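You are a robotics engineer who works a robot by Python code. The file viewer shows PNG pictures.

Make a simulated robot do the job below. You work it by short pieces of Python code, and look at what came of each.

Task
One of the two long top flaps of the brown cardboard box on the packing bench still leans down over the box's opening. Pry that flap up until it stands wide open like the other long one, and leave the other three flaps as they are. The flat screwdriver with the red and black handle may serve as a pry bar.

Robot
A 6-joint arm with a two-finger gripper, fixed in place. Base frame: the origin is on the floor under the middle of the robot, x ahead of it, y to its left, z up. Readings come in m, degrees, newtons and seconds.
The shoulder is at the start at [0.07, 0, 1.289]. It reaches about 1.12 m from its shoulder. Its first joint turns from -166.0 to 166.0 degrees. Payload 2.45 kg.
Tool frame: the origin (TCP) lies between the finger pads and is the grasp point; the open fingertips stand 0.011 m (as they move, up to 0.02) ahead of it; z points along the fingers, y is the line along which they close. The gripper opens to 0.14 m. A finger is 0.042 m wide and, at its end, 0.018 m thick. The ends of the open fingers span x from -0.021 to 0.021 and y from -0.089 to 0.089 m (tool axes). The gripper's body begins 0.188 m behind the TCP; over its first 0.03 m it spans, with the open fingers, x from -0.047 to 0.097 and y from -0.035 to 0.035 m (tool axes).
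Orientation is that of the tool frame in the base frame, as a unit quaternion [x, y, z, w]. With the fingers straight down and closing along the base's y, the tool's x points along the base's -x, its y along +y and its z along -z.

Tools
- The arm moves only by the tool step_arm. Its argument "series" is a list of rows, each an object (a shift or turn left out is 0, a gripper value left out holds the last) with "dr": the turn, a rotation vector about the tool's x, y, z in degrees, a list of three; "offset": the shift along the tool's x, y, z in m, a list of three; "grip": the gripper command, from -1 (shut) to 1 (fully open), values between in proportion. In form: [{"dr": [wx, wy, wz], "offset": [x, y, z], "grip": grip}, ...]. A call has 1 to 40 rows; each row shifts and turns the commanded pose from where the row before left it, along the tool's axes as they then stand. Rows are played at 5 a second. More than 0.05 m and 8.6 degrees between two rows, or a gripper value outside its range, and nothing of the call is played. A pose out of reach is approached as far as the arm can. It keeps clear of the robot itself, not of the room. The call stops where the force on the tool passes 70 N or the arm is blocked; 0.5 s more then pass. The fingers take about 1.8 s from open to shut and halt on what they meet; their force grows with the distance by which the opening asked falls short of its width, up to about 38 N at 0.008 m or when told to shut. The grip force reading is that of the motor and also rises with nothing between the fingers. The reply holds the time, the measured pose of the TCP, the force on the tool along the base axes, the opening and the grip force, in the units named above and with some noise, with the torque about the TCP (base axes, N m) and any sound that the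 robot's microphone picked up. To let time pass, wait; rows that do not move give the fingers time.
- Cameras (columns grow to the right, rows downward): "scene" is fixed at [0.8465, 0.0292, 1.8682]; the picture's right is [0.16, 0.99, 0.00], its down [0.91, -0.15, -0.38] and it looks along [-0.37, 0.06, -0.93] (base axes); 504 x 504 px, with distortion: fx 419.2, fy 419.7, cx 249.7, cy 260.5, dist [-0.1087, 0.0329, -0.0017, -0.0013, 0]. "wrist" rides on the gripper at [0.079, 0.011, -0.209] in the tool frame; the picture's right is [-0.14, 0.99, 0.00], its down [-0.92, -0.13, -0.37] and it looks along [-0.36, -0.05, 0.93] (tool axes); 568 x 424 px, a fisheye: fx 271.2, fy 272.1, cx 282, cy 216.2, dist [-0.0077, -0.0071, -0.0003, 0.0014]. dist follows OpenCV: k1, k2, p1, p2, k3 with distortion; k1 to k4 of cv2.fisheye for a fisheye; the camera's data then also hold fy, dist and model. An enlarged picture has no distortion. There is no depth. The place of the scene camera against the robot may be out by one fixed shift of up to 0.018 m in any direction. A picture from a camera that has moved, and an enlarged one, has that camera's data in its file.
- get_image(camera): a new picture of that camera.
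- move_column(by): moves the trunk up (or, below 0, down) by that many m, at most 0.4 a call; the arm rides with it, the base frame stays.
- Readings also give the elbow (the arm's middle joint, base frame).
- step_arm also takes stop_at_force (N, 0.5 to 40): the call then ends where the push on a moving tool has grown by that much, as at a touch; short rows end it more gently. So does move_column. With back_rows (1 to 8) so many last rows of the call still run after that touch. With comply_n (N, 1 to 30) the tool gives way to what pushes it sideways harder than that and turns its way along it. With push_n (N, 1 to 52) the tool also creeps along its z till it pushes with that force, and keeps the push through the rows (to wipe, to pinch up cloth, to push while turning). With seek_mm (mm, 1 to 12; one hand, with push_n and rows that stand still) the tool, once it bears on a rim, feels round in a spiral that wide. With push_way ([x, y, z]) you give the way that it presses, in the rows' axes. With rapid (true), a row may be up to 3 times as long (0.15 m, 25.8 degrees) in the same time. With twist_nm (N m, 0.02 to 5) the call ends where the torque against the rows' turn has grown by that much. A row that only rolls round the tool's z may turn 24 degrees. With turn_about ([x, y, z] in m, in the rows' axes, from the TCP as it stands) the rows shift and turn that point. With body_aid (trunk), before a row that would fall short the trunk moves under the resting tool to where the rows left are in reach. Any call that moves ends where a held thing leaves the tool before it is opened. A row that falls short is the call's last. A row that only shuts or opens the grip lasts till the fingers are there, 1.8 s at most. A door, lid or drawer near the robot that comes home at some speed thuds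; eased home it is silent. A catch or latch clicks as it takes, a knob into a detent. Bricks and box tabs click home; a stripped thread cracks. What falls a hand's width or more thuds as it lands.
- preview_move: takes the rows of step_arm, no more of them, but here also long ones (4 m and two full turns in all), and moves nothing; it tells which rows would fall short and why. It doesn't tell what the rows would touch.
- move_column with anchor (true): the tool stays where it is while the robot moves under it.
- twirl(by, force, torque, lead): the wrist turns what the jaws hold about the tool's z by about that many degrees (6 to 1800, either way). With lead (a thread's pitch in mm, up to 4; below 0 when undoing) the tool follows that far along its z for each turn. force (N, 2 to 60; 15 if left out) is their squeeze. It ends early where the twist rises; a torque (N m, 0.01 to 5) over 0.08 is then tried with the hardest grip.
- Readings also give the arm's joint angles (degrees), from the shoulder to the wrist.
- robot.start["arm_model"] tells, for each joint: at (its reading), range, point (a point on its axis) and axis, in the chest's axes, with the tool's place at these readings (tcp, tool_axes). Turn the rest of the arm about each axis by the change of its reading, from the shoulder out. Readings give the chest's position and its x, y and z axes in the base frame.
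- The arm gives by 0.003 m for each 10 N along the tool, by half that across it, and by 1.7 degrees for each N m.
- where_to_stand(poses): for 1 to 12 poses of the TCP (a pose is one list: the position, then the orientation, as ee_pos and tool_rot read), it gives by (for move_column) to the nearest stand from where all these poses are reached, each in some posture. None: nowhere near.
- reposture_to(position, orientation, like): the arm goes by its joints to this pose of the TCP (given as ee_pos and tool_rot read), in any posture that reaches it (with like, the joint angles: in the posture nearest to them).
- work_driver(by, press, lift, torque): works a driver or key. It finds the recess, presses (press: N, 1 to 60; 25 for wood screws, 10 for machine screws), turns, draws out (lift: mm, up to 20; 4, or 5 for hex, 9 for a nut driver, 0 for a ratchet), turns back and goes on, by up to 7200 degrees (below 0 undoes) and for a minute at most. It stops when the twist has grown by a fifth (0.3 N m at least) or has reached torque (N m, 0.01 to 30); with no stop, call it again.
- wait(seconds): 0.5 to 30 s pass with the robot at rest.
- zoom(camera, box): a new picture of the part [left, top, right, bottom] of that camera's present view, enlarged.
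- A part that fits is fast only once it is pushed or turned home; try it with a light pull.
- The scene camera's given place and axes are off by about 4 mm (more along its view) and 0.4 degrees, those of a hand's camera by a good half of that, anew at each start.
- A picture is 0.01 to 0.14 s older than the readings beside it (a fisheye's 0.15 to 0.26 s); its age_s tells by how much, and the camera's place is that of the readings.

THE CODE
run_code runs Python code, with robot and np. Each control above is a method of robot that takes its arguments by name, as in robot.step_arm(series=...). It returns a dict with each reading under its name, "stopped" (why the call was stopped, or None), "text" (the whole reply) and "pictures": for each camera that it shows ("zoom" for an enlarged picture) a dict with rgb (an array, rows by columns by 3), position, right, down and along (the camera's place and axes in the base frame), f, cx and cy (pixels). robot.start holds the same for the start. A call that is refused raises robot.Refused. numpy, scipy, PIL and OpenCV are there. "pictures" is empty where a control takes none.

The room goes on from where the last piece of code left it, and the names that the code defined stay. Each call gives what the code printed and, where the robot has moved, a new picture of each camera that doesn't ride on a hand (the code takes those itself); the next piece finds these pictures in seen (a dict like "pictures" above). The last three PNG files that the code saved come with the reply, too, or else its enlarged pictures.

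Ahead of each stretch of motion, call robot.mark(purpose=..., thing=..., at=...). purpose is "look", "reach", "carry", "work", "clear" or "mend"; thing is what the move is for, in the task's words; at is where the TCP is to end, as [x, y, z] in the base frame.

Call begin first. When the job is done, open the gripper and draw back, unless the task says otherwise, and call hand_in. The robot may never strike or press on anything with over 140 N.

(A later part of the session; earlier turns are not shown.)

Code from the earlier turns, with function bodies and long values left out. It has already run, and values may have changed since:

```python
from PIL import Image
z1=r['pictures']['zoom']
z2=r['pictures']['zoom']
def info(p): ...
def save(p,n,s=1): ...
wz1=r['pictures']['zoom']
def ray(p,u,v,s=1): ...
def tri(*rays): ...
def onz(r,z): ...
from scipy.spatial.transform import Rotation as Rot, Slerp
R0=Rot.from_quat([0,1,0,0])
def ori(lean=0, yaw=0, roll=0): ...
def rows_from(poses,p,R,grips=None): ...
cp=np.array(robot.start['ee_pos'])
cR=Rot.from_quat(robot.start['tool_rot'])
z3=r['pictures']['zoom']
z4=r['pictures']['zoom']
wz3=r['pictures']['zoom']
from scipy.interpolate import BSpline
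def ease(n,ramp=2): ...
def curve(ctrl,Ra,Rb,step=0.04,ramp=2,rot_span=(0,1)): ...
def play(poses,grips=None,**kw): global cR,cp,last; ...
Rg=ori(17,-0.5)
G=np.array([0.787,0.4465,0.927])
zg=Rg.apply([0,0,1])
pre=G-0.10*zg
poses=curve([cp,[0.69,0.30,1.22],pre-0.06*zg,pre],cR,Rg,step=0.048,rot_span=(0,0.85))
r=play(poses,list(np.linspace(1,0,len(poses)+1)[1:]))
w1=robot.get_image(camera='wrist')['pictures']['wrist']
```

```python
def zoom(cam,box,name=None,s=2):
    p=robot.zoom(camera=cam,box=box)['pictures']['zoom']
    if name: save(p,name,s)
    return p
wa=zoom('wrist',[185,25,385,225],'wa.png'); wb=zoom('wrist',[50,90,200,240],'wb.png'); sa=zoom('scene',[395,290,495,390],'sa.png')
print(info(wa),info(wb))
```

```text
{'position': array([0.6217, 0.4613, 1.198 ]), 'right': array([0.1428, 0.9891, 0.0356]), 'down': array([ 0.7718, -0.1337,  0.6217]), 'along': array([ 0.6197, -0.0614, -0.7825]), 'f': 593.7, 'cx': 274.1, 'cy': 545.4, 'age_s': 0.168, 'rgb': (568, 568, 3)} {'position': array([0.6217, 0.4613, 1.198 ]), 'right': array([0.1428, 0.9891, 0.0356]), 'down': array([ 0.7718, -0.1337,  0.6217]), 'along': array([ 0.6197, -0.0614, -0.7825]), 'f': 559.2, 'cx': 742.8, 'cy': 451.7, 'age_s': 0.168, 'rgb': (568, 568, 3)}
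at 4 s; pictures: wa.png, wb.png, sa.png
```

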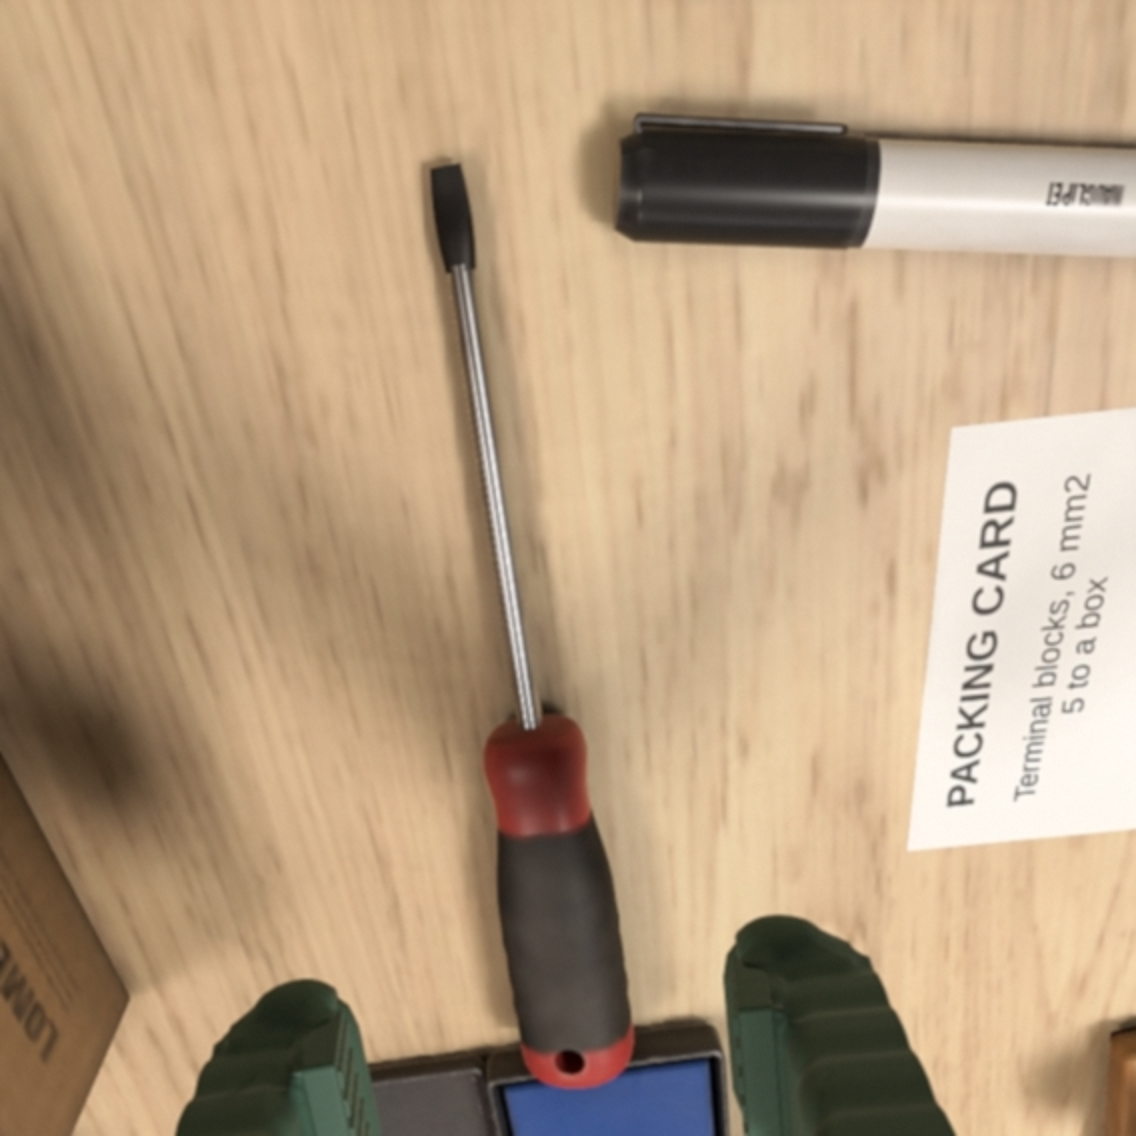

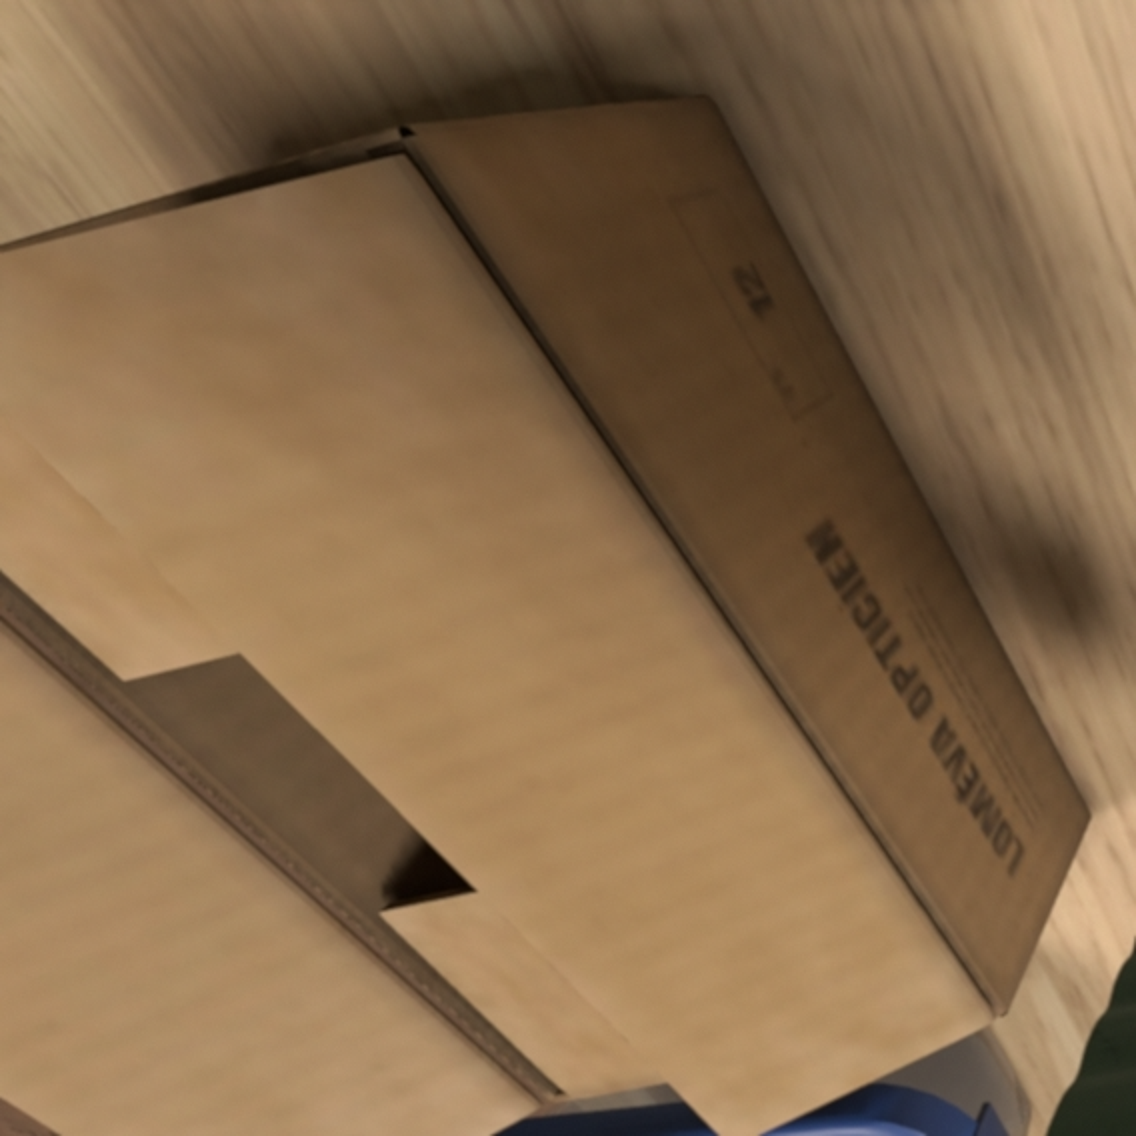

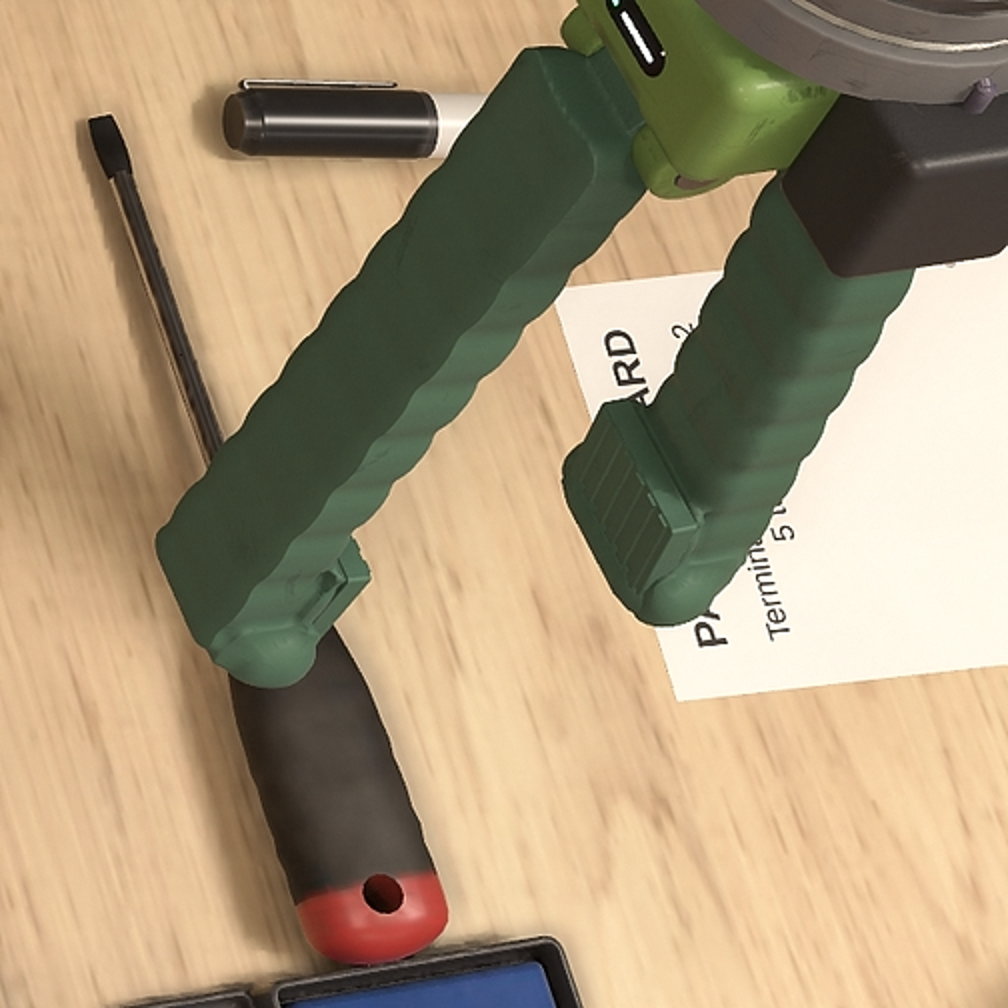

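```python
from scipy.optimize import least_squares
Rw0=Rot.from_quat(robot.start['tool_rot']); Rw1=Rot.from_quat(last['tool_rot'])
obs={
'sd tip':[(z2,366,177),(wz1,744,284),(wa,445,165)],
'sd hole':[(z3,544,733),(wz1,681,691),(wa,571,1062)],
'sd neck':[(z3,343,207),(wz1,697,513),(wa,531,727)],
'card1':[(z2,748,322),(wz1,919,381),(wa,951,428)],
'card2':[(z2,856,672),(wz1,840,583),(wa,908,851)],
'lean hinge near':[(z1,660,119),(wz1,622,345),(wb,404,153)],
'lean hinge far':[(z1,878,748),(wz1,556,737),(wb,996,1017)],
'short near tip':[(z1,316,420),(wb,122,681)],
'short far tip':[(z1,380,631),(wb,380,912)],
'bottom near +y':[(wz1,420,306),(wb,711,96)],
'openflap tip near':[(z1,77,220),(wz1,228,453)],'openflap tip far':[(z1,254,896),(wz1,200,846)],
'lean tip near':[(z1,494,131),(wz1,535,383)],'lean tip far':[(z1,705,786),(wz1,476,788)],
'corner -y near':[(z1,232,211),(wz1,291,399)],
'corner +y near':[(z1,651,115),(wz1,611,334),(wb,406,125)],
}
def isscene(p): return abs(p['position'][2]-1.8682)<1e-3
def corr(p,x):
    q=dict(p); M=np.c_[p['right'],p['down'],p['along']]
    c=x[:6] if isscene(p) else x[6:12]
    q['position']=p['position']+M@c[:3]
    M=M@Rot.from_rotvec(c[3:]).as_matrix()
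    q['right'],q['down'],q['along']=M.T
    return q
def proj(p,X,s=2):
    d=np.array(X)-p['position'];z=d@p['along']
    return (np.array([p['f']*(d@p['right'])/z+p['cx'],p['f']*(d@p['down'])/z+p['cy']])+0.5)*s-0.5
def res(x):
    out=list(x[:3]/0.008)+list(x[3:6]/np.radians(0.4))+list(x[6:9]/0.002)+list(x[9:12]/np.radians(0.25))
    for k,v in obs.items():
        rs=[ray(corr(p,x),u,w,2) for p,u,w in v]; X,_=tri(*rs)
        for o,d in rs: out+=list((np.eye(3)-np.outer(d,d))@(X-o)/0.0005)
    return np.array(out)
sol=least_squares(res,np.zeros(12),x_scale=0.003); cal=sol.x; print(cal,sol.cost)
P={}
for k,v in obs.items():
    X,e=tri(*[ray(corr(p,cal),u,w,2) for p,u,w in v]); X0,e0=tri(*[ray(p,u,w,2) for p,u,w in v]); P[k]=X
    print(k,X,np.round(e,4),'raw',X0,np.round(e0,4))
# handle centre line
for uv in [(536,770),(558,900),(570,990)]: print(onz(ray(corr(wa,cal),*uv,2),0.918))
# pad corners in tool frame (plane y=+0.0347)
p1=np.array(last['ee_pos'])
for uv in [(605,405),(670,528),(565,478),(630,595)]:
    o,d=ray(corr(sa,cal),*uv,2); o=Rw1.inv().apply(o-p1); d=Rw1.inv().apply(d); print(o+d*(0.0347-o[1])/d[1])
```

```text
[ 0.0047  0.0056  0.0002  0.0026 -0.0035 -0.0054 -0.0002  0.0001  0.0003
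  0.0007  0.0001 -0.0008] 8.978748193686995
sd tip [0.6228 0.451  0.9043] [0.0002 0.0002 0.0001] raw [0.6228 0.4506 0.9051] [0.0009 0.0005 0.0006]
sd hole [0.8229 0.448  0.9313] [0.0001 0.0004 0.0004] raw [0.8227 0.4472 0.9318] [0.0012 0.0004 0.001 ]
sd neck [0.733  0.4506 0.9128] [0.0002 0.0002 0.0002] raw [0.7329 0.45   0.9135] [0.0014 0.0009 0.001 ]
card1 [0.6844 0.554  0.8998] [0.0001 0.0005 0.0004] raw [0.6845 0.5534 0.9008] [0.0007 0.0001 0.0006]
card2 [0.7894 0.549  0.9001] [0.0001 0.0004 0.0003] raw [0.7895 0.5484 0.9007] [0.0009 0.0003 0.0007]
lean hinge near [0.6161 0.3081 0.9949] [0.0003 0.0005 0.0003] raw [0.6155 0.3076 0.9955] [0.0019 0.0016 0.0011]
lean hinge far [0.7969 0.3211 0.9959] [0.0005 0.0007 0.0005] raw [0.7963 0.3202 0.9965] [0.0021 0.0017 0.0014]
short near tip [0.6855 0.1913 0.9914] [0.0001 0.0001] raw [0.684  0.19   0.9909] [0.0014 0.0014]
short far tip [0.7452 0.1963 0.9909] [0.0001 0.0001] raw [0.7439 0.195  0.9904] [0.0016 0.0016]
bottom near +y [0.6132 0.3063 0.8993] [0.0001 0.0001] raw [0.6135 0.3067 0.8995] [0.0006 0.0006]
openflap tip near [0.6283 0.1312 1.0293] [0.0001 0.0001] raw [0.6267 0.1285 1.0343] [0.0008 0.0008]
openflap tip far [0.8095 0.1429 1.0294] [0.0002 0.0002] raw [0.8068 0.1396 1.0343] [0.0001 0.0001]
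lean tip near [0.6192 0.2527 1.0202] [0.0005 0.0005] raw [0.6182 0.2499 1.0242] [0.0011 0.0011]
lean tip far [0.8009 0.2648 1.0226] [0.0001 0.0001] raw [0.799  0.2613 1.0266] [0.0002 0.0002]
corner -y near [0.6221 0.1807 0.9916] [0.0005 0.0005] raw [0.6209 0.178  0.9965] [0.0001 0.0001]
corner +y near [0.6128 0.3074 0.99  ] [0.0002 0.0001 0.0002] raw [0.6122 0.3069 0.9906] [0.0016 0.0012 0.001 ]
[0.7421 0.4505 0.918 ]
[0.7791 0.4509 0.918 ]
[0.8081 0.4503 0.918 ]
[ 0.0153  0.0347 -0.0216]
[-0.0148  0.0347 -0.0216]
[0.0129 0.0347 0.0068]
[-0.0171  0.0347  0.0051]
at 4 s; pictures: none, as the robot has not moved
```

```python
def sync():
    global cp,cR
    cp=np.array(last['ee_pos']);cR=Rot.from_quat(last['tool_rot'])
sync()
Rg=ori(16,-0.2); G=np.array([0.787,0.4505,0.9265])
robot.mark(purpose='reach',thing='flat screwdriver with the red and black handle',at=G.tolist())
poses=curve([cp,G],cR,Rg,step=0.026,ramp=3)
r=play(poses)
wc=zoom('wrist',[205,110,365,270],'wc.png'); sc=zoom('scene',[390,320,480,410],'sc.png')
```

```text
time_s: 5.9
ee_pos: [0.7886, 0.4498, 0.9272]
tool_rot: [-0.001, 0.99, 0.001, 0.139]
ft_force: [-0.5, 0.0, 0.2]
torque: [0.01, -0.01, 0.04]
opening: 0.0694
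grasp_force: 0.1
joint angles: [-35.5, 74.1, 0.0, 41.6, -11.7, 51.7, 41.5]
elbow: [0.4053, 0.2424, 1.3636]
joints allow a turn about the tool's z of: [130.0, -210.0]
trunk travel left (down, up): [-0.099, 0.131]
chest position: [0.0397, -0.0, 1.2875]
chest axes: [[1.0, 0.0, 0.0], [0.0, 1.0, 0.0], [0.0, 0.0, 1.0]]
rows 6 err [ 0.0016 -0.0007  0.0007] [0.0976 0.0152 0.3295]
at 6 s; pictures: scene, wc.png, sc.png
```

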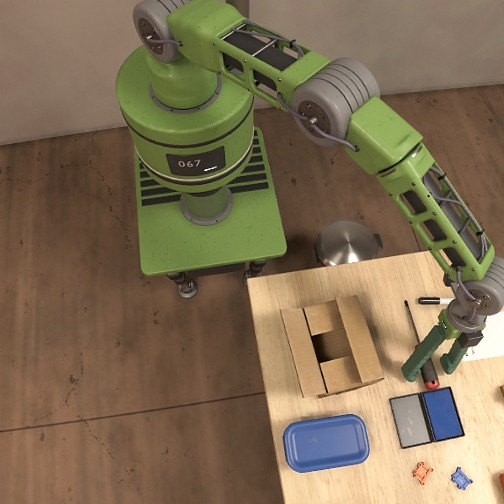

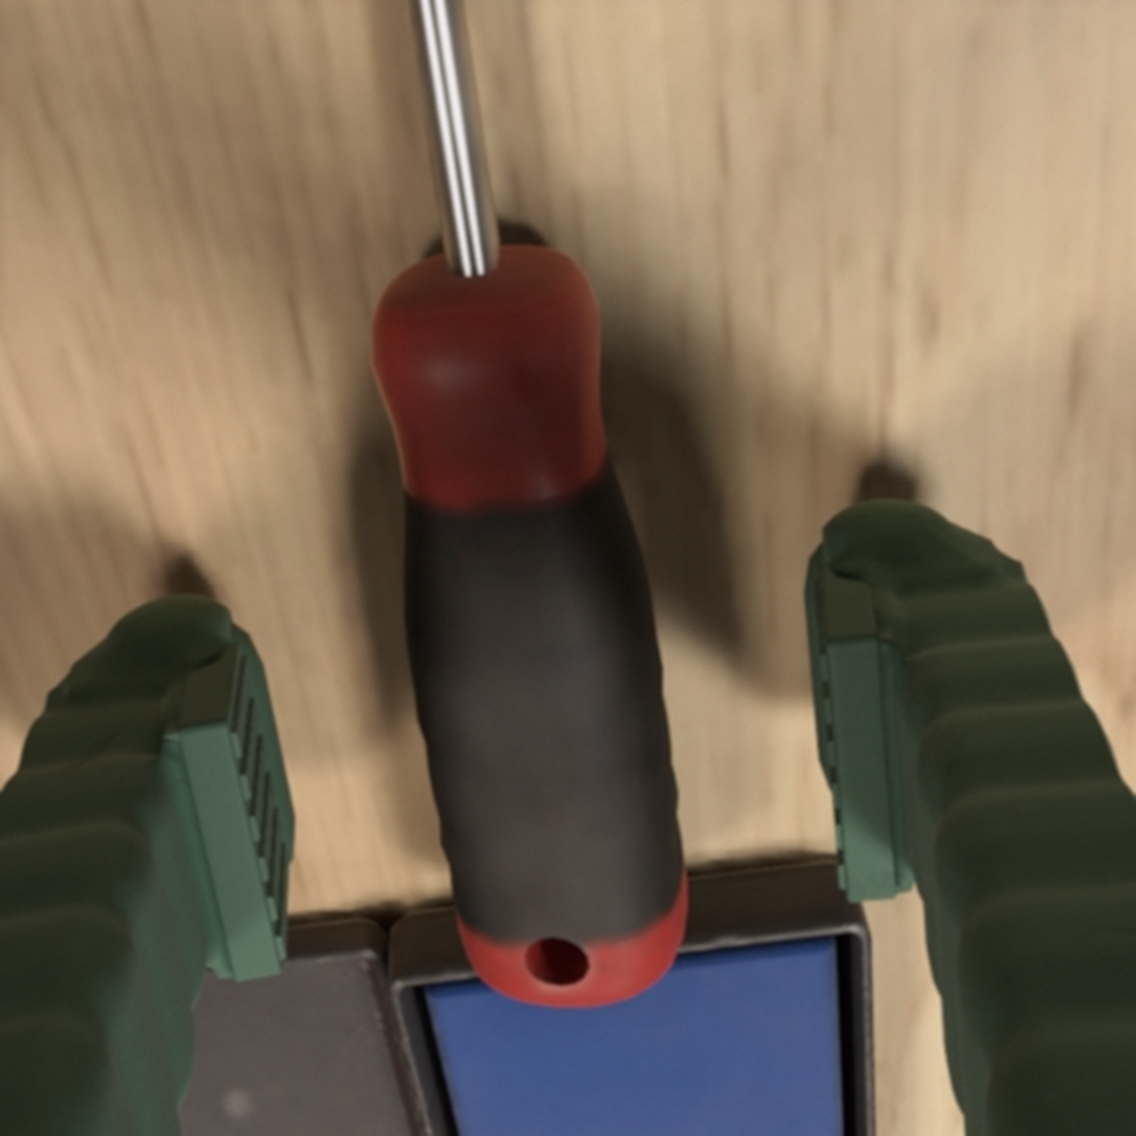

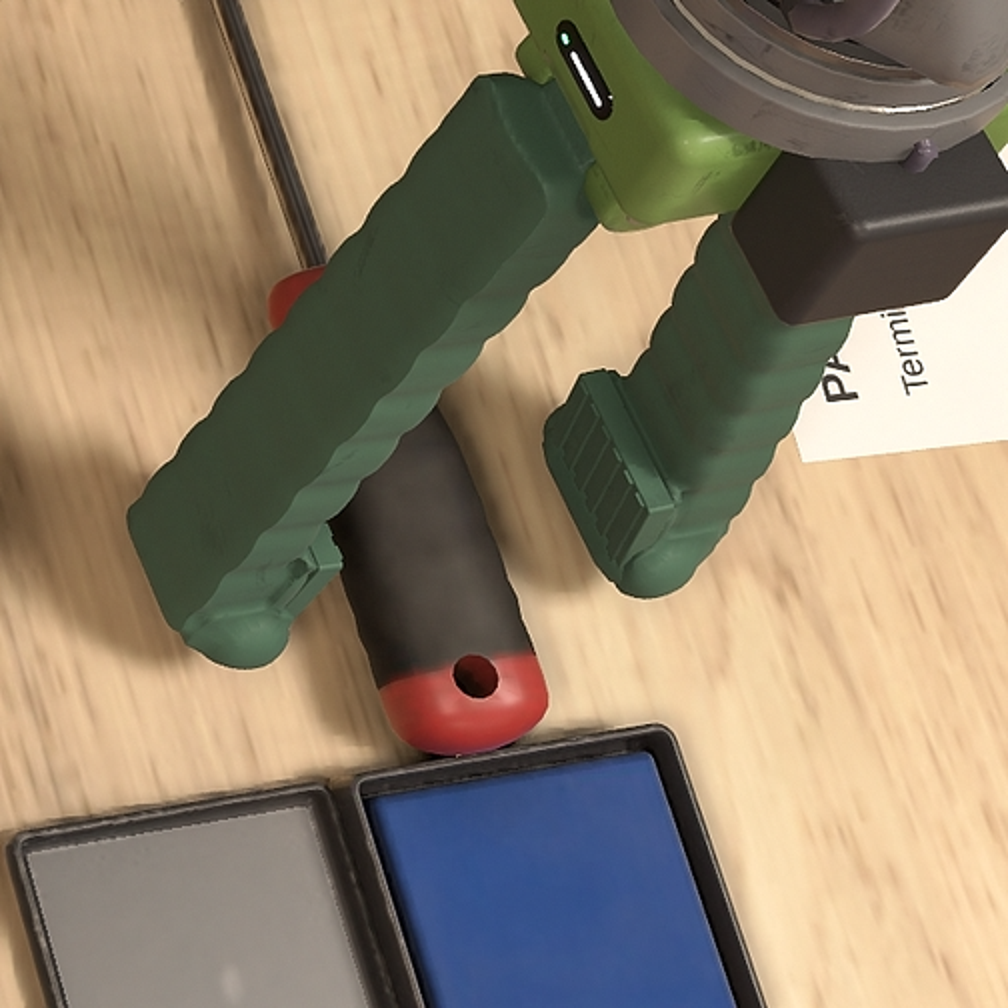

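```python
# the commanded pose persists between calls: restore my book-keeping of it
Rpre=ori(17,-0.5); dR=Rpre*Rw1.inv()
cp=pre+dR.apply(G-p1); cR=dR*Rg; print(cp)
robot.mark(purpose='reach',thing='flat screwdriver with the red and black handle',at=(cp-[0,0,0.0025]).tolist())
q=cp-[0,0,0.0025]
r=play([(q,cR),(q,cR)],[None,-1])
Gc,GR=cp.copy(),cR; Gm=np.array(r['ee_pos']); GRm=Rot.from_quat(r['tool_rot'])
wd=zoom('wrist',[205,110,365,270],'wd.png'); sd=zoom('scene',[370,285,490,405],'sd.png'); we=zoom('wrist',[190,10,330,150],'we.png')
```

```text
[0.7891 0.4501 0.9284]
time_s: 7.4
ee_pos: [0.7873, 0.4501, 0.9252]
tool_rot: [-0.001, 0.99, 0.001, 0.139]
ft_force: [-0.4, 0.3, 1.4]
torque: [0.03, 0.04, 0.0]
opening: 0.0331
grasp_force: 37.6
joint angles: [-35.5, 74.1, 0.0, 41.9, -11.8, 51.4, 41.7]
elbow: [0.4053, 0.2424, 1.3636]
joints allow a turn about the tool's z of: [130.0, -210.0]
trunk travel left (down, up): [-0.099, 0.131]
chest position: [0.0397, -0.0, 1.2875]
chest axes: [[1.0, 0.0, 0.0], [0.0, 1.0, 0.0], [0.0, 0.0, 1.0]]
rows 2 err [-0.0018  0.     -0.0007] [-0.1408 -0.0061  0.0987]
at 7 s; pictures: scene, wd.png, sd.png, we.png
```

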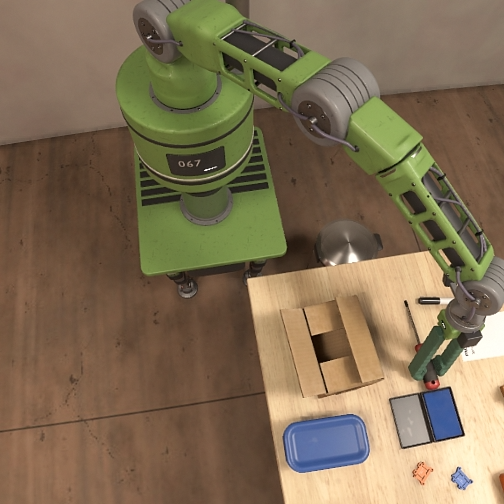

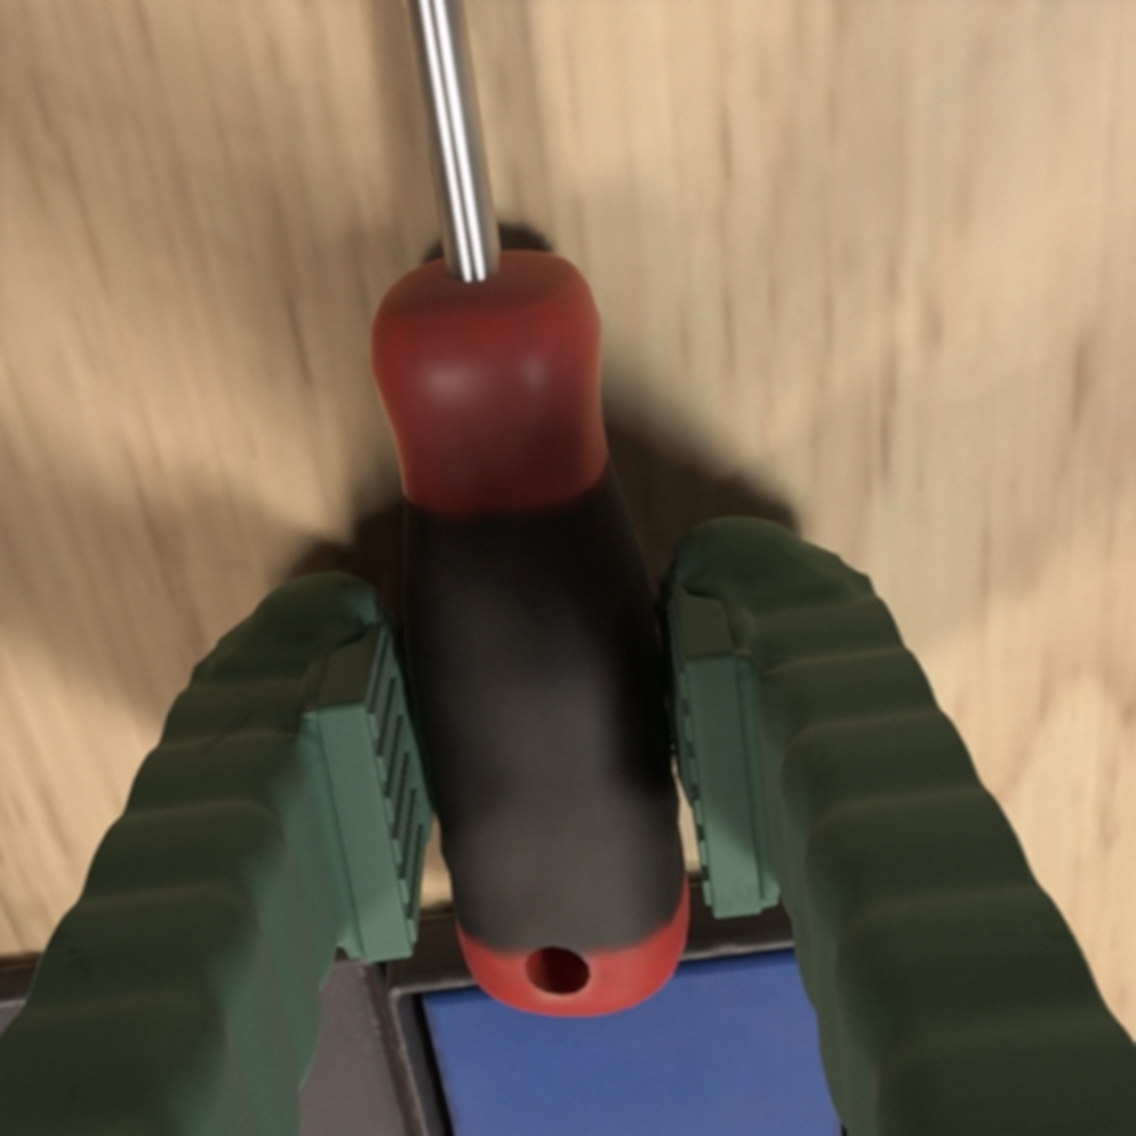

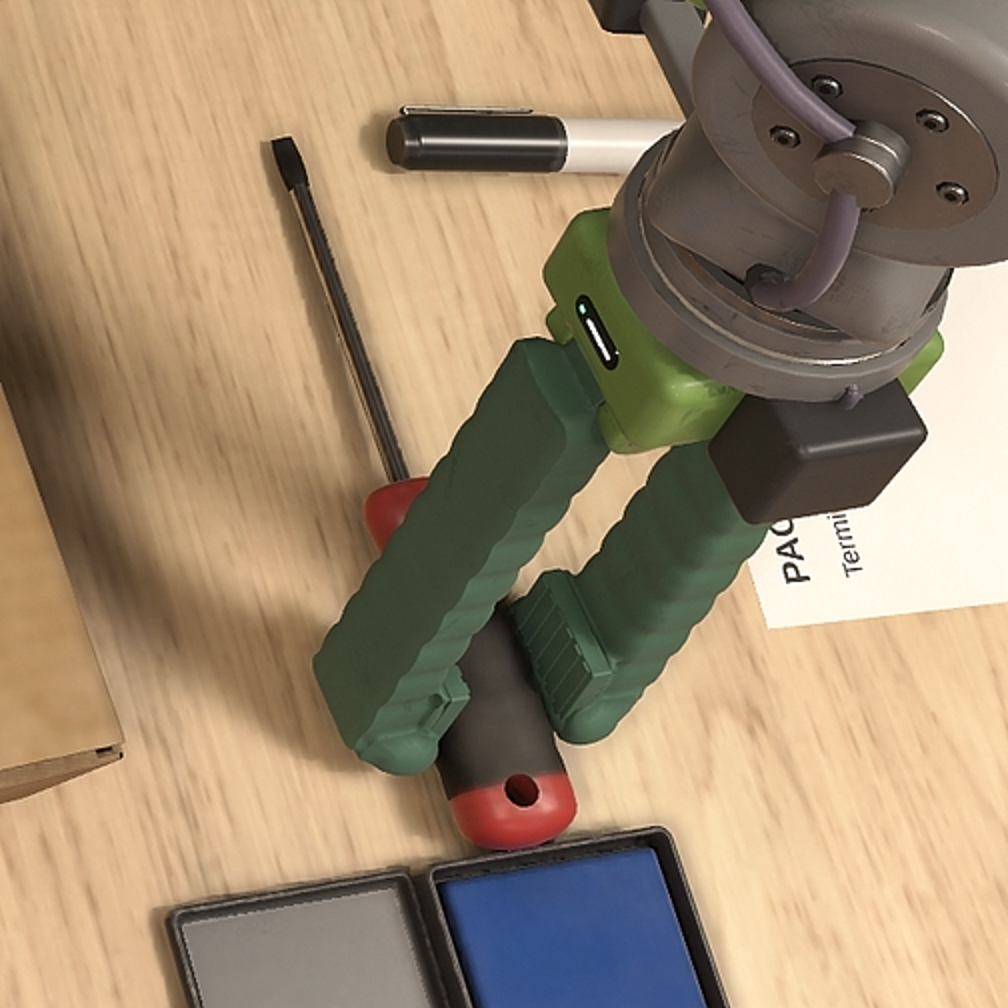

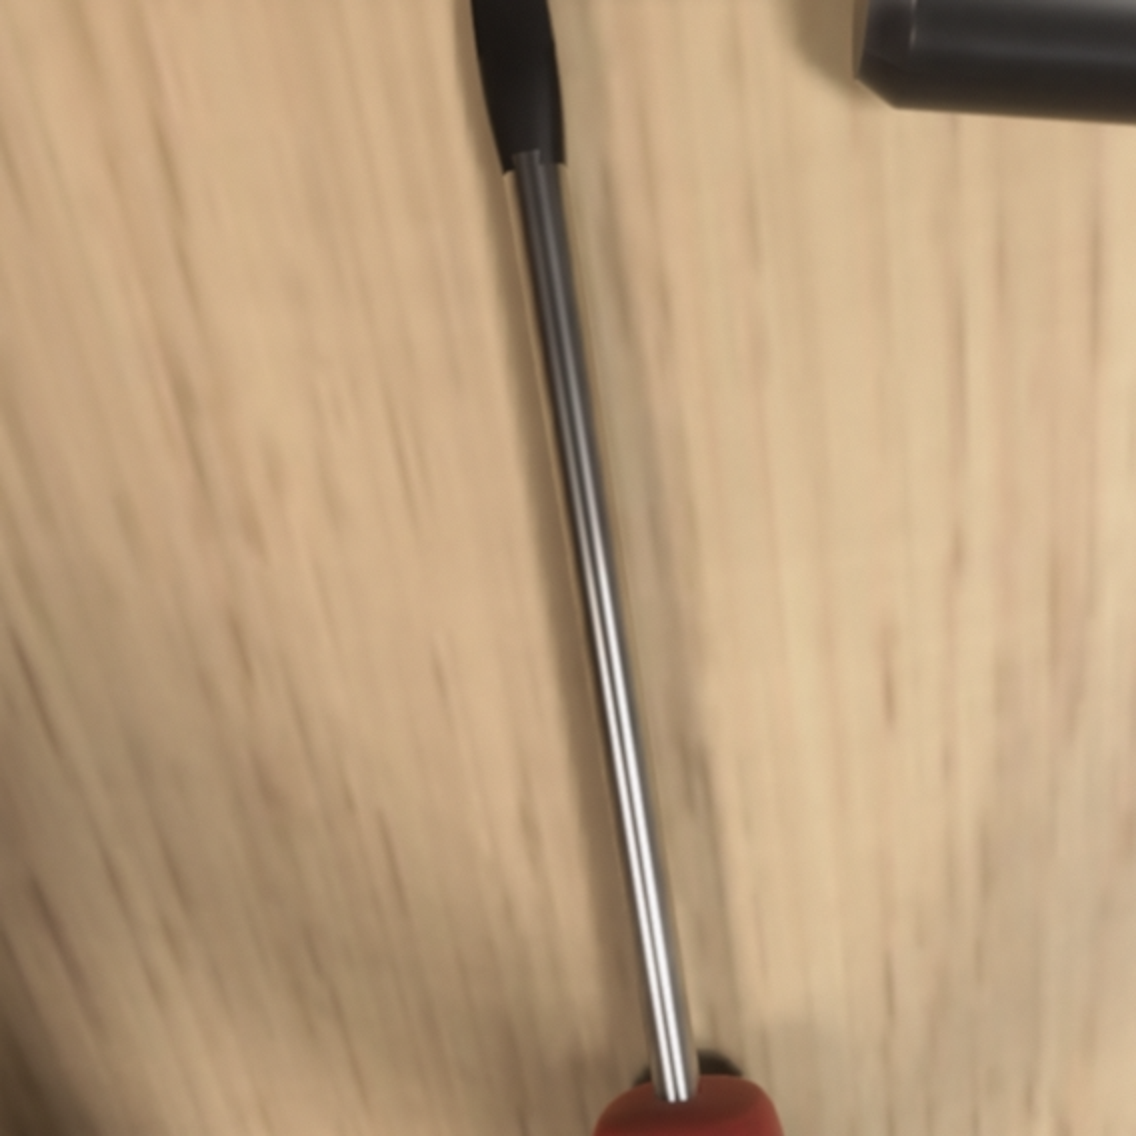

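```python
tipT=GRm.inv().apply(P['sd tip']-Gm); neckT=GRm.inv().apply(P['sd neck']-Gm); print(tipT,neckT)
ax=(neckT-tipT)/np.linalg.norm(neckT-tipT)   # tip -> handle, tool frame
yT=np.array([0,1,0.])-ax*ax[1]; yT/=np.linalg.norm(yT)
S=Rot.from_matrix(np.c_[ax,yT,np.cross(ax,yT)])  # screwdriver frame in tool frame
yawB=3.9; U=np.array([np.cos(np.radians(yawB)),np.sin(np.radians(yawB)),0]); V=np.array([-U[1],U[0],0]); Z=np.array([0,0,1.])
H=np.array([0.7065,0.3135,0.994])
def sdpose(v,h,pitch,roll,u=-0.004):
    R=Rot.from_euler('z',yawB,degrees=True)*Rot.from_euler('y',-pitch,degrees=True)*Rot.from_euler('x',roll,degrees=True)*S.inv()
    return H+u*U+v*V+h*Z-R.apply(tipT),R
def arc(phi,r=0.045):
    f=np.clip((phi-15)/150,0,1.3)
    return sdpose(-r*np.cos(np.radians(phi)),r*np.sin(np.radians(phi)),1.0+2*f,10+15*f)
def wd_(p,R): return np.linalg.norm(p-0.32*R.apply([0,0,1])-[0.07,0,1.289])
above=sdpose(-0.073,0.045,1,8); entry=sdpose(-0.072,0.010,1,8)
plan=[above,entry]+[arc(a) for a in range(15,200,20)]
for p,R in plan: print(p,round(wd_(p,R),3))
carry=curve([cp,cp+[-0.004,0,0.10],[0.825,0.36,1.085],[above[0][0]-0.005,above[0][1]+0.005,1.085],above[0]],cR,above[1],step=0.04,rot_span=(0.1,0.9))
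for p,R in carry: print(p,'tip',p+R.apply(tipT),round(wd_(p,R),3))
print(robot.preview_move(series=rows_from(carry+plan[1:],cp,cR))['text'])
```

```text
[ 0.1639  0.0013 -0.0251] [ 0.0556  0.0006 -0.003 ]
[0.8726 0.2502 1.0499] 0.767
[0.8725 0.2512 1.0149] 0.764
[0.8706 0.2794 1.0165] 0.768
[0.8701 0.2857 1.0314] 0.766
[0.8693 0.2964 1.0431] 0.766
[0.8683 0.3103 1.0504] 0.765
[0.8672 0.3256 1.0525] 0.765
[0.8662 0.3404 1.0491] 0.764
[0.8653 0.3529 1.0408] 0.763
[0.8646 0.3615 1.0286] 0.761
[0.8643 0.3653 1.0142] 0.758
[0.8643 0.3637 0.9992] 0.755
[0.7887 0.4499 0.9383] tip [0.6243 0.4512 0.9174] 0.775
[0.7885 0.4483 0.9631] tip [0.624  0.4494 0.9423] 0.773
[0.7902 0.4416 0.9996] tip [0.6255 0.4412 0.9802] 0.769
[0.7957 0.4269 1.0331] tip [0.6309 0.4251 1.0153] 0.766
[0.8066 0.4016 1.0577] tip [0.6416 0.3983 1.0412] 0.763
[0.82   0.3707 1.0733] tip [0.655  0.3659 1.0582] 0.762
[0.834  0.3376 1.0825] tip [0.6689 0.3311 1.0688] 0.761
[0.8481 0.3033 1.0849] tip [0.6829 0.2952 1.0726] 0.762
[0.8622 0.2699 1.0778] tip [0.6971 0.2603 1.0668] 0.765
[0.8702 0.2536 1.0616] tip [0.7051 0.2438 1.0506] 0.766
[0.8726 0.2502 1.0499] tip [0.7075 0.2404 1.039 ] 0.767
every row is in reach
at 7 s; pictures: scene
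```

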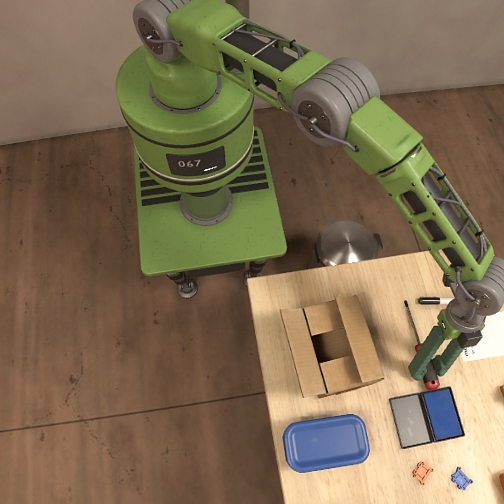

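```python
robot.mark(purpose='carry',thing='flat screwdriver to the leaning long flap',at=entry[0].tolist())
r=play(carry)
w2=robot.get_image(camera='wrist')['pictures']['wrist']; save(w2,'w2.png',2)
wf=zoom('wrist',[150,0,390,240],'wf.png'); sf=zoom('scene',[270,285,410,425],'sf.png')
wd2=zoom('wrist',[205,110,365,270]); we2=zoom('wrist',[190,10,330,150])
```

```text
time_s: 10.1
ee_pos: [0.8719, 0.2484, 1.0497]
tool_rot: [-0.03, 0.991, 0.071, 0.109]
ft_force: [0.3, -0.1, -0.7]
torque: [0.02, -0.04, 0.0]
opening: 0.0331
grasp_force: 38.0
joint angles: [-15.4, 62.1, 0.0, 47.4, 5.9, 56.6, 9.3]
elbow: [0.4398, 0.1002, 1.4504]
joints allow a turn about the tool's z of: [160.0, -180.0]
trunk travel left (down, up): [-0.099, 0.131]
chest position: [0.0397, -0.0, 1.2875]
chest axes: [[1.0, -0.0001, 0.0], [0.0001, 1.0, 0.0], [0.0, 0.0, 1.0]]
rows 11 err [-0.0007 -0.0018 -0.0002] [-0.2614 -0.2633 -0.0744]
at 10 s; pictures: scene, w2.png, wf.png, sf.png
```

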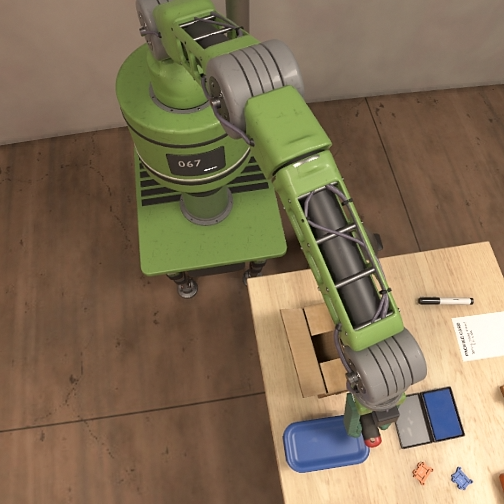

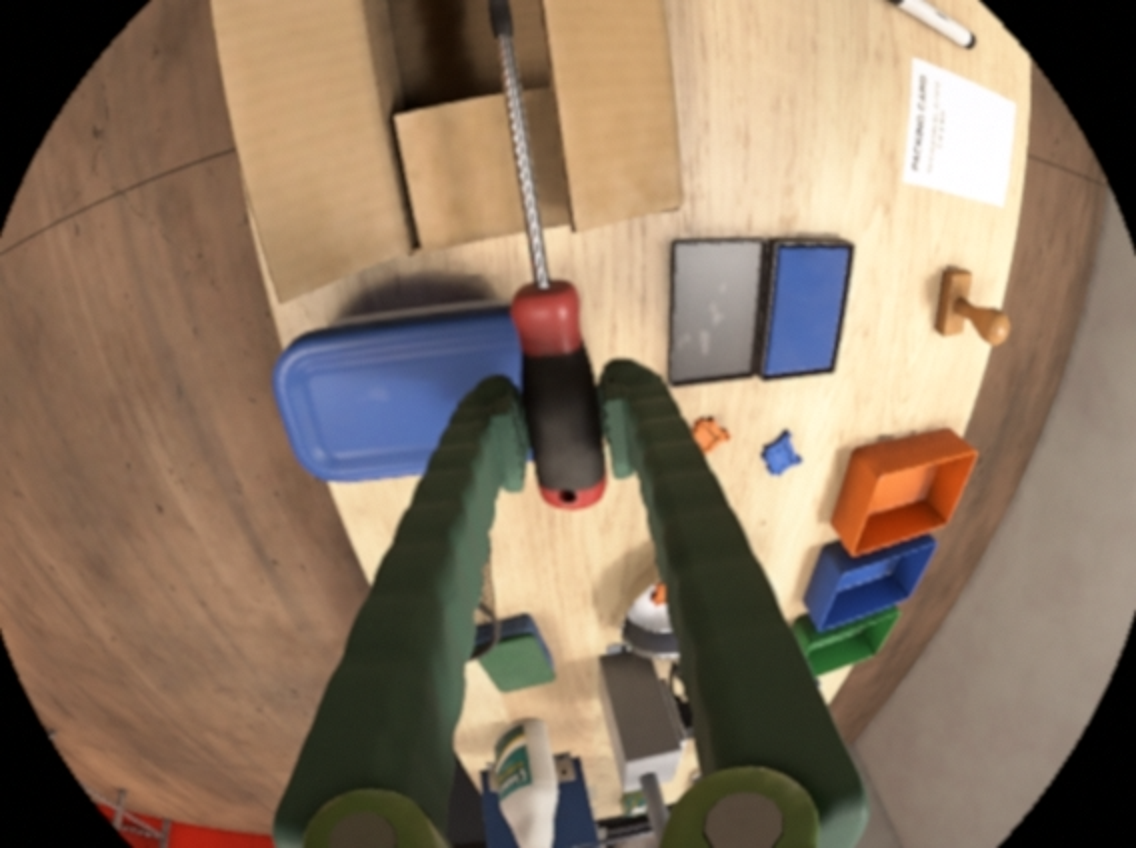

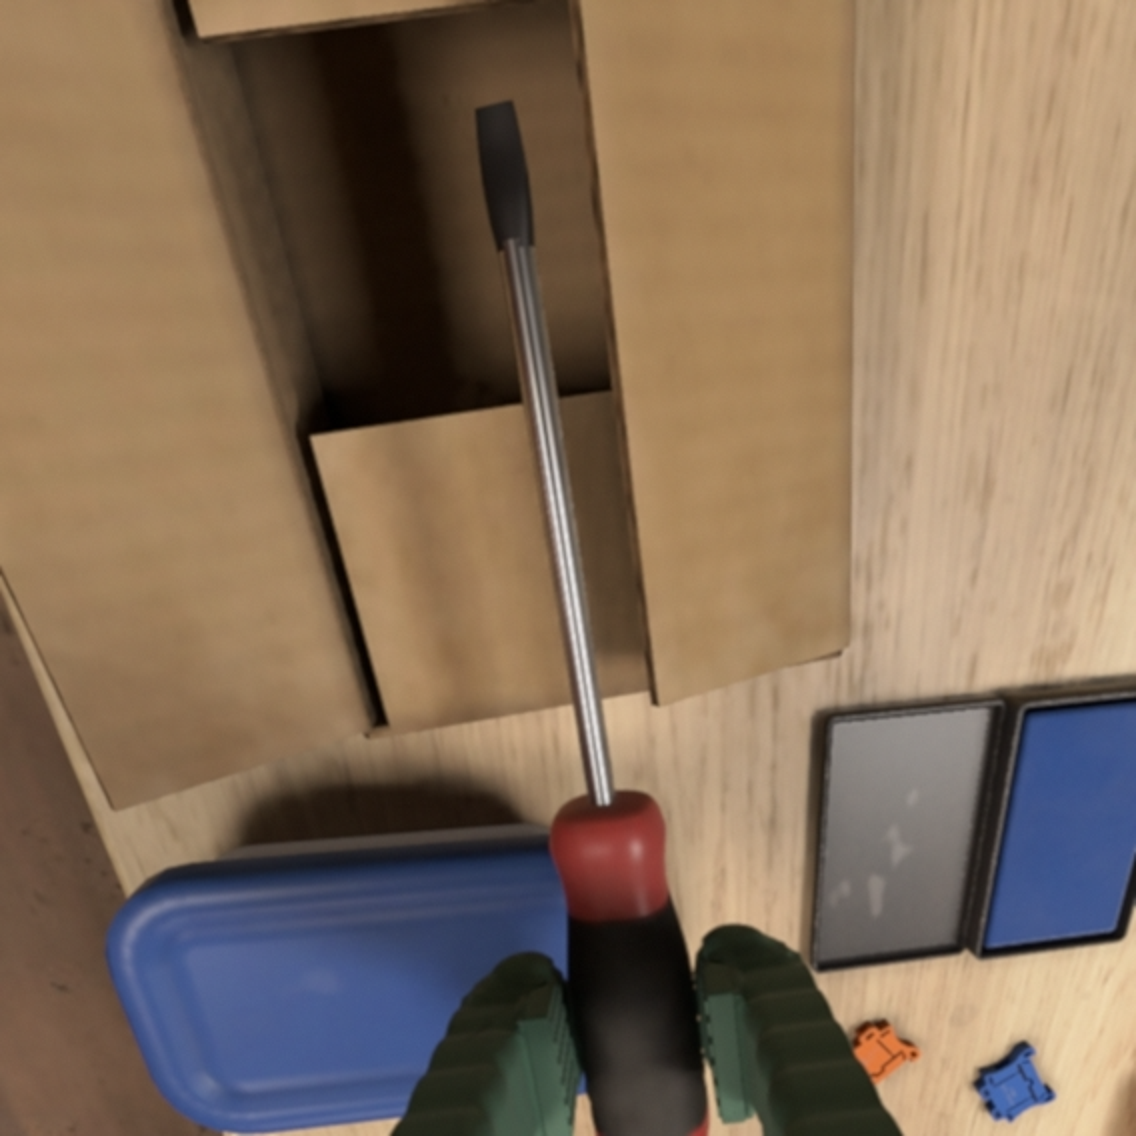

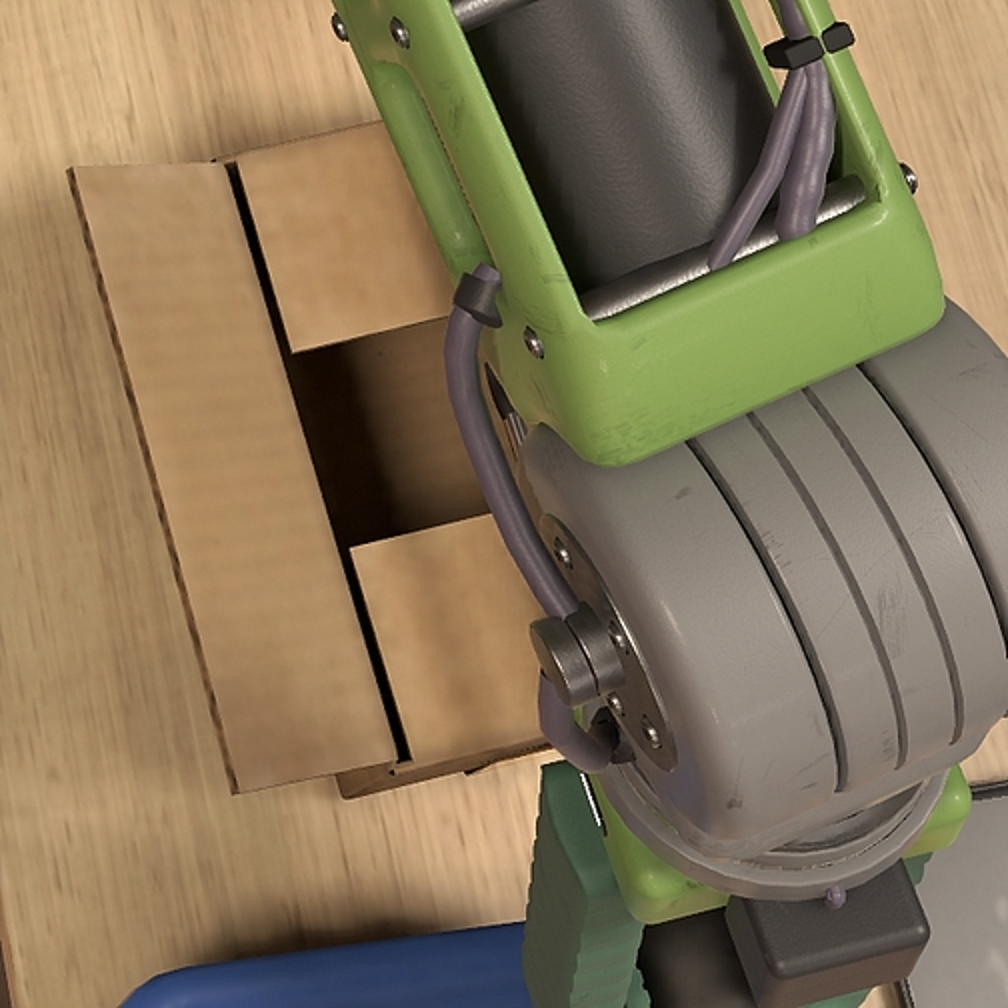

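```python
def meas(): return np.array(last['ee_pos']),Rot.from_quat(last['tool_rot'])
pm,Rm=meas(); c=corr(wf,cal)
print('tip',proj(c,pm+Rm.apply(tipT)),'seen 494,104; neck',proj(c,pm+Rm.apply(neckT)),'seen 602,800')
for k in ['lean tip far','lean hinge far','short far tip','short near tip','openflap tip far']: print(k,proj(c,P[k]))
obs['lean tip far'].append((wf,659,705)); obs['lean hinge far'].append((wf,848,647)); obs['short far tip'].append((wf,310,435)); obs['short near tip'].append((wf,199,38)); obs['openflap tip far'].append((wf,114,810))
sol=least_squares(res,cal,x_scale=0.003); cal=sol.x; print(cal,sol.cost)
P2={}
for k,v in obs.items():
    X,e=tri(*[ray(corr(p,cal),u,w,2) for p,u,w in v]); P2[k]=X
    print(k,X,np.round(e,4),'box uvz',np.array([U,V,Z])@(X-H))
Image.fromarray(np.vstack([np.hstack([we['rgb'],we2['rgb']]),np.hstack([wd['rgb'],wd2['rgb']])])).save('cmp.png')
```

```text
tip [495.6876 127.9778] seen 494,104; neck [600.7677 807.3841] seen 602,800
lean tip far [663.7052 707.4679]
lean hinge far [853.6932 647.5962]
short far tip [323.1943 444.2102]
short near tip [211.54    53.3537]
openflap tip far [127.219  810.4181]
[-0.0013  0.0051  0.0014  0.0004 -0.0011 -0.0027 -0.0034  0.0002  0.0029
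  0.0013 -0.001   0.0004] 20.72678785834293
sd tip [0.6241 0.4477 0.9011] [0.0002 0.0001 0.0002] box uvz [-0.0731  0.1395 -0.0929]
sd hole [0.8245 0.4442 0.9281] [0.     0.0006 0.0005] box uvz [ 0.1266  0.1224 -0.0659]
sd neck [0.7345 0.4471 0.9095] [0.0003 0.0002 0.0002] box uvz [ 0.037   0.1314 -0.0845]
card1 [0.686  0.5511 0.8961] [0.0001 0.0004 0.0003] box uvz [-0.0043  0.2384 -0.0979]
card2 [0.7913 0.5459 0.8964] [0.0001 0.0005 0.0004] box uvz [ 0.1004  0.2261 -0.0976]
lean hinge near [0.617  0.3042 0.9923] [0.0004 0.0007 0.0004] box uvz [-0.0899 -0.0032 -0.0017]
lean hinge far [0.798  0.3169 0.9931] [0.0006 0.0007 0.0005 0.0003] box uvz [ 0.0916 -0.0028 -0.0009]
short near tip [0.6857 0.1871 0.9892] [0.0004 0.0006 0.0009] box uvz [-0.0294 -0.1247 -0.0048]
short far tip [0.7455 0.1917 0.9884] [0.0004 0.0008 0.0012] box uvz [ 0.0306 -0.1242 -0.0056]
bottom near +y [0.6141 0.3026 0.8965] [0.0003 0.0003] box uvz [-0.0929 -0.0046 -0.0975]
openflap tip near [0.6287 0.1268 1.0277] [0.0002 0.0002] box uvz [-0.0903 -0.181   0.0337]
openflap tip far [0.8098 0.1379 1.0278] [0.0002 0.0002 0.0002] box uvz [ 0.0911 -0.1822  0.0338]
lean tip near [0.6199 0.2485 1.0181] [0.0007 0.0007] box uvz [-0.0908 -0.059   0.0241]
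lean tip far [0.8017 0.2605 1.0201] [0.0001 0.0003 0.0003] box uvz [ 0.0913 -0.0594  0.0261]
corner -y near [0.6227 0.1764 0.9897] [0.0004 0.0004] box uvz [-0.0929 -0.1311 -0.0043]
corner +y near [0.6137 0.3036 0.9874] [0.0001 0.0003 0.0002] box uvz [-0.0933 -0.0036 -0.0066]
at 10 s; pictures: cmp.png
```

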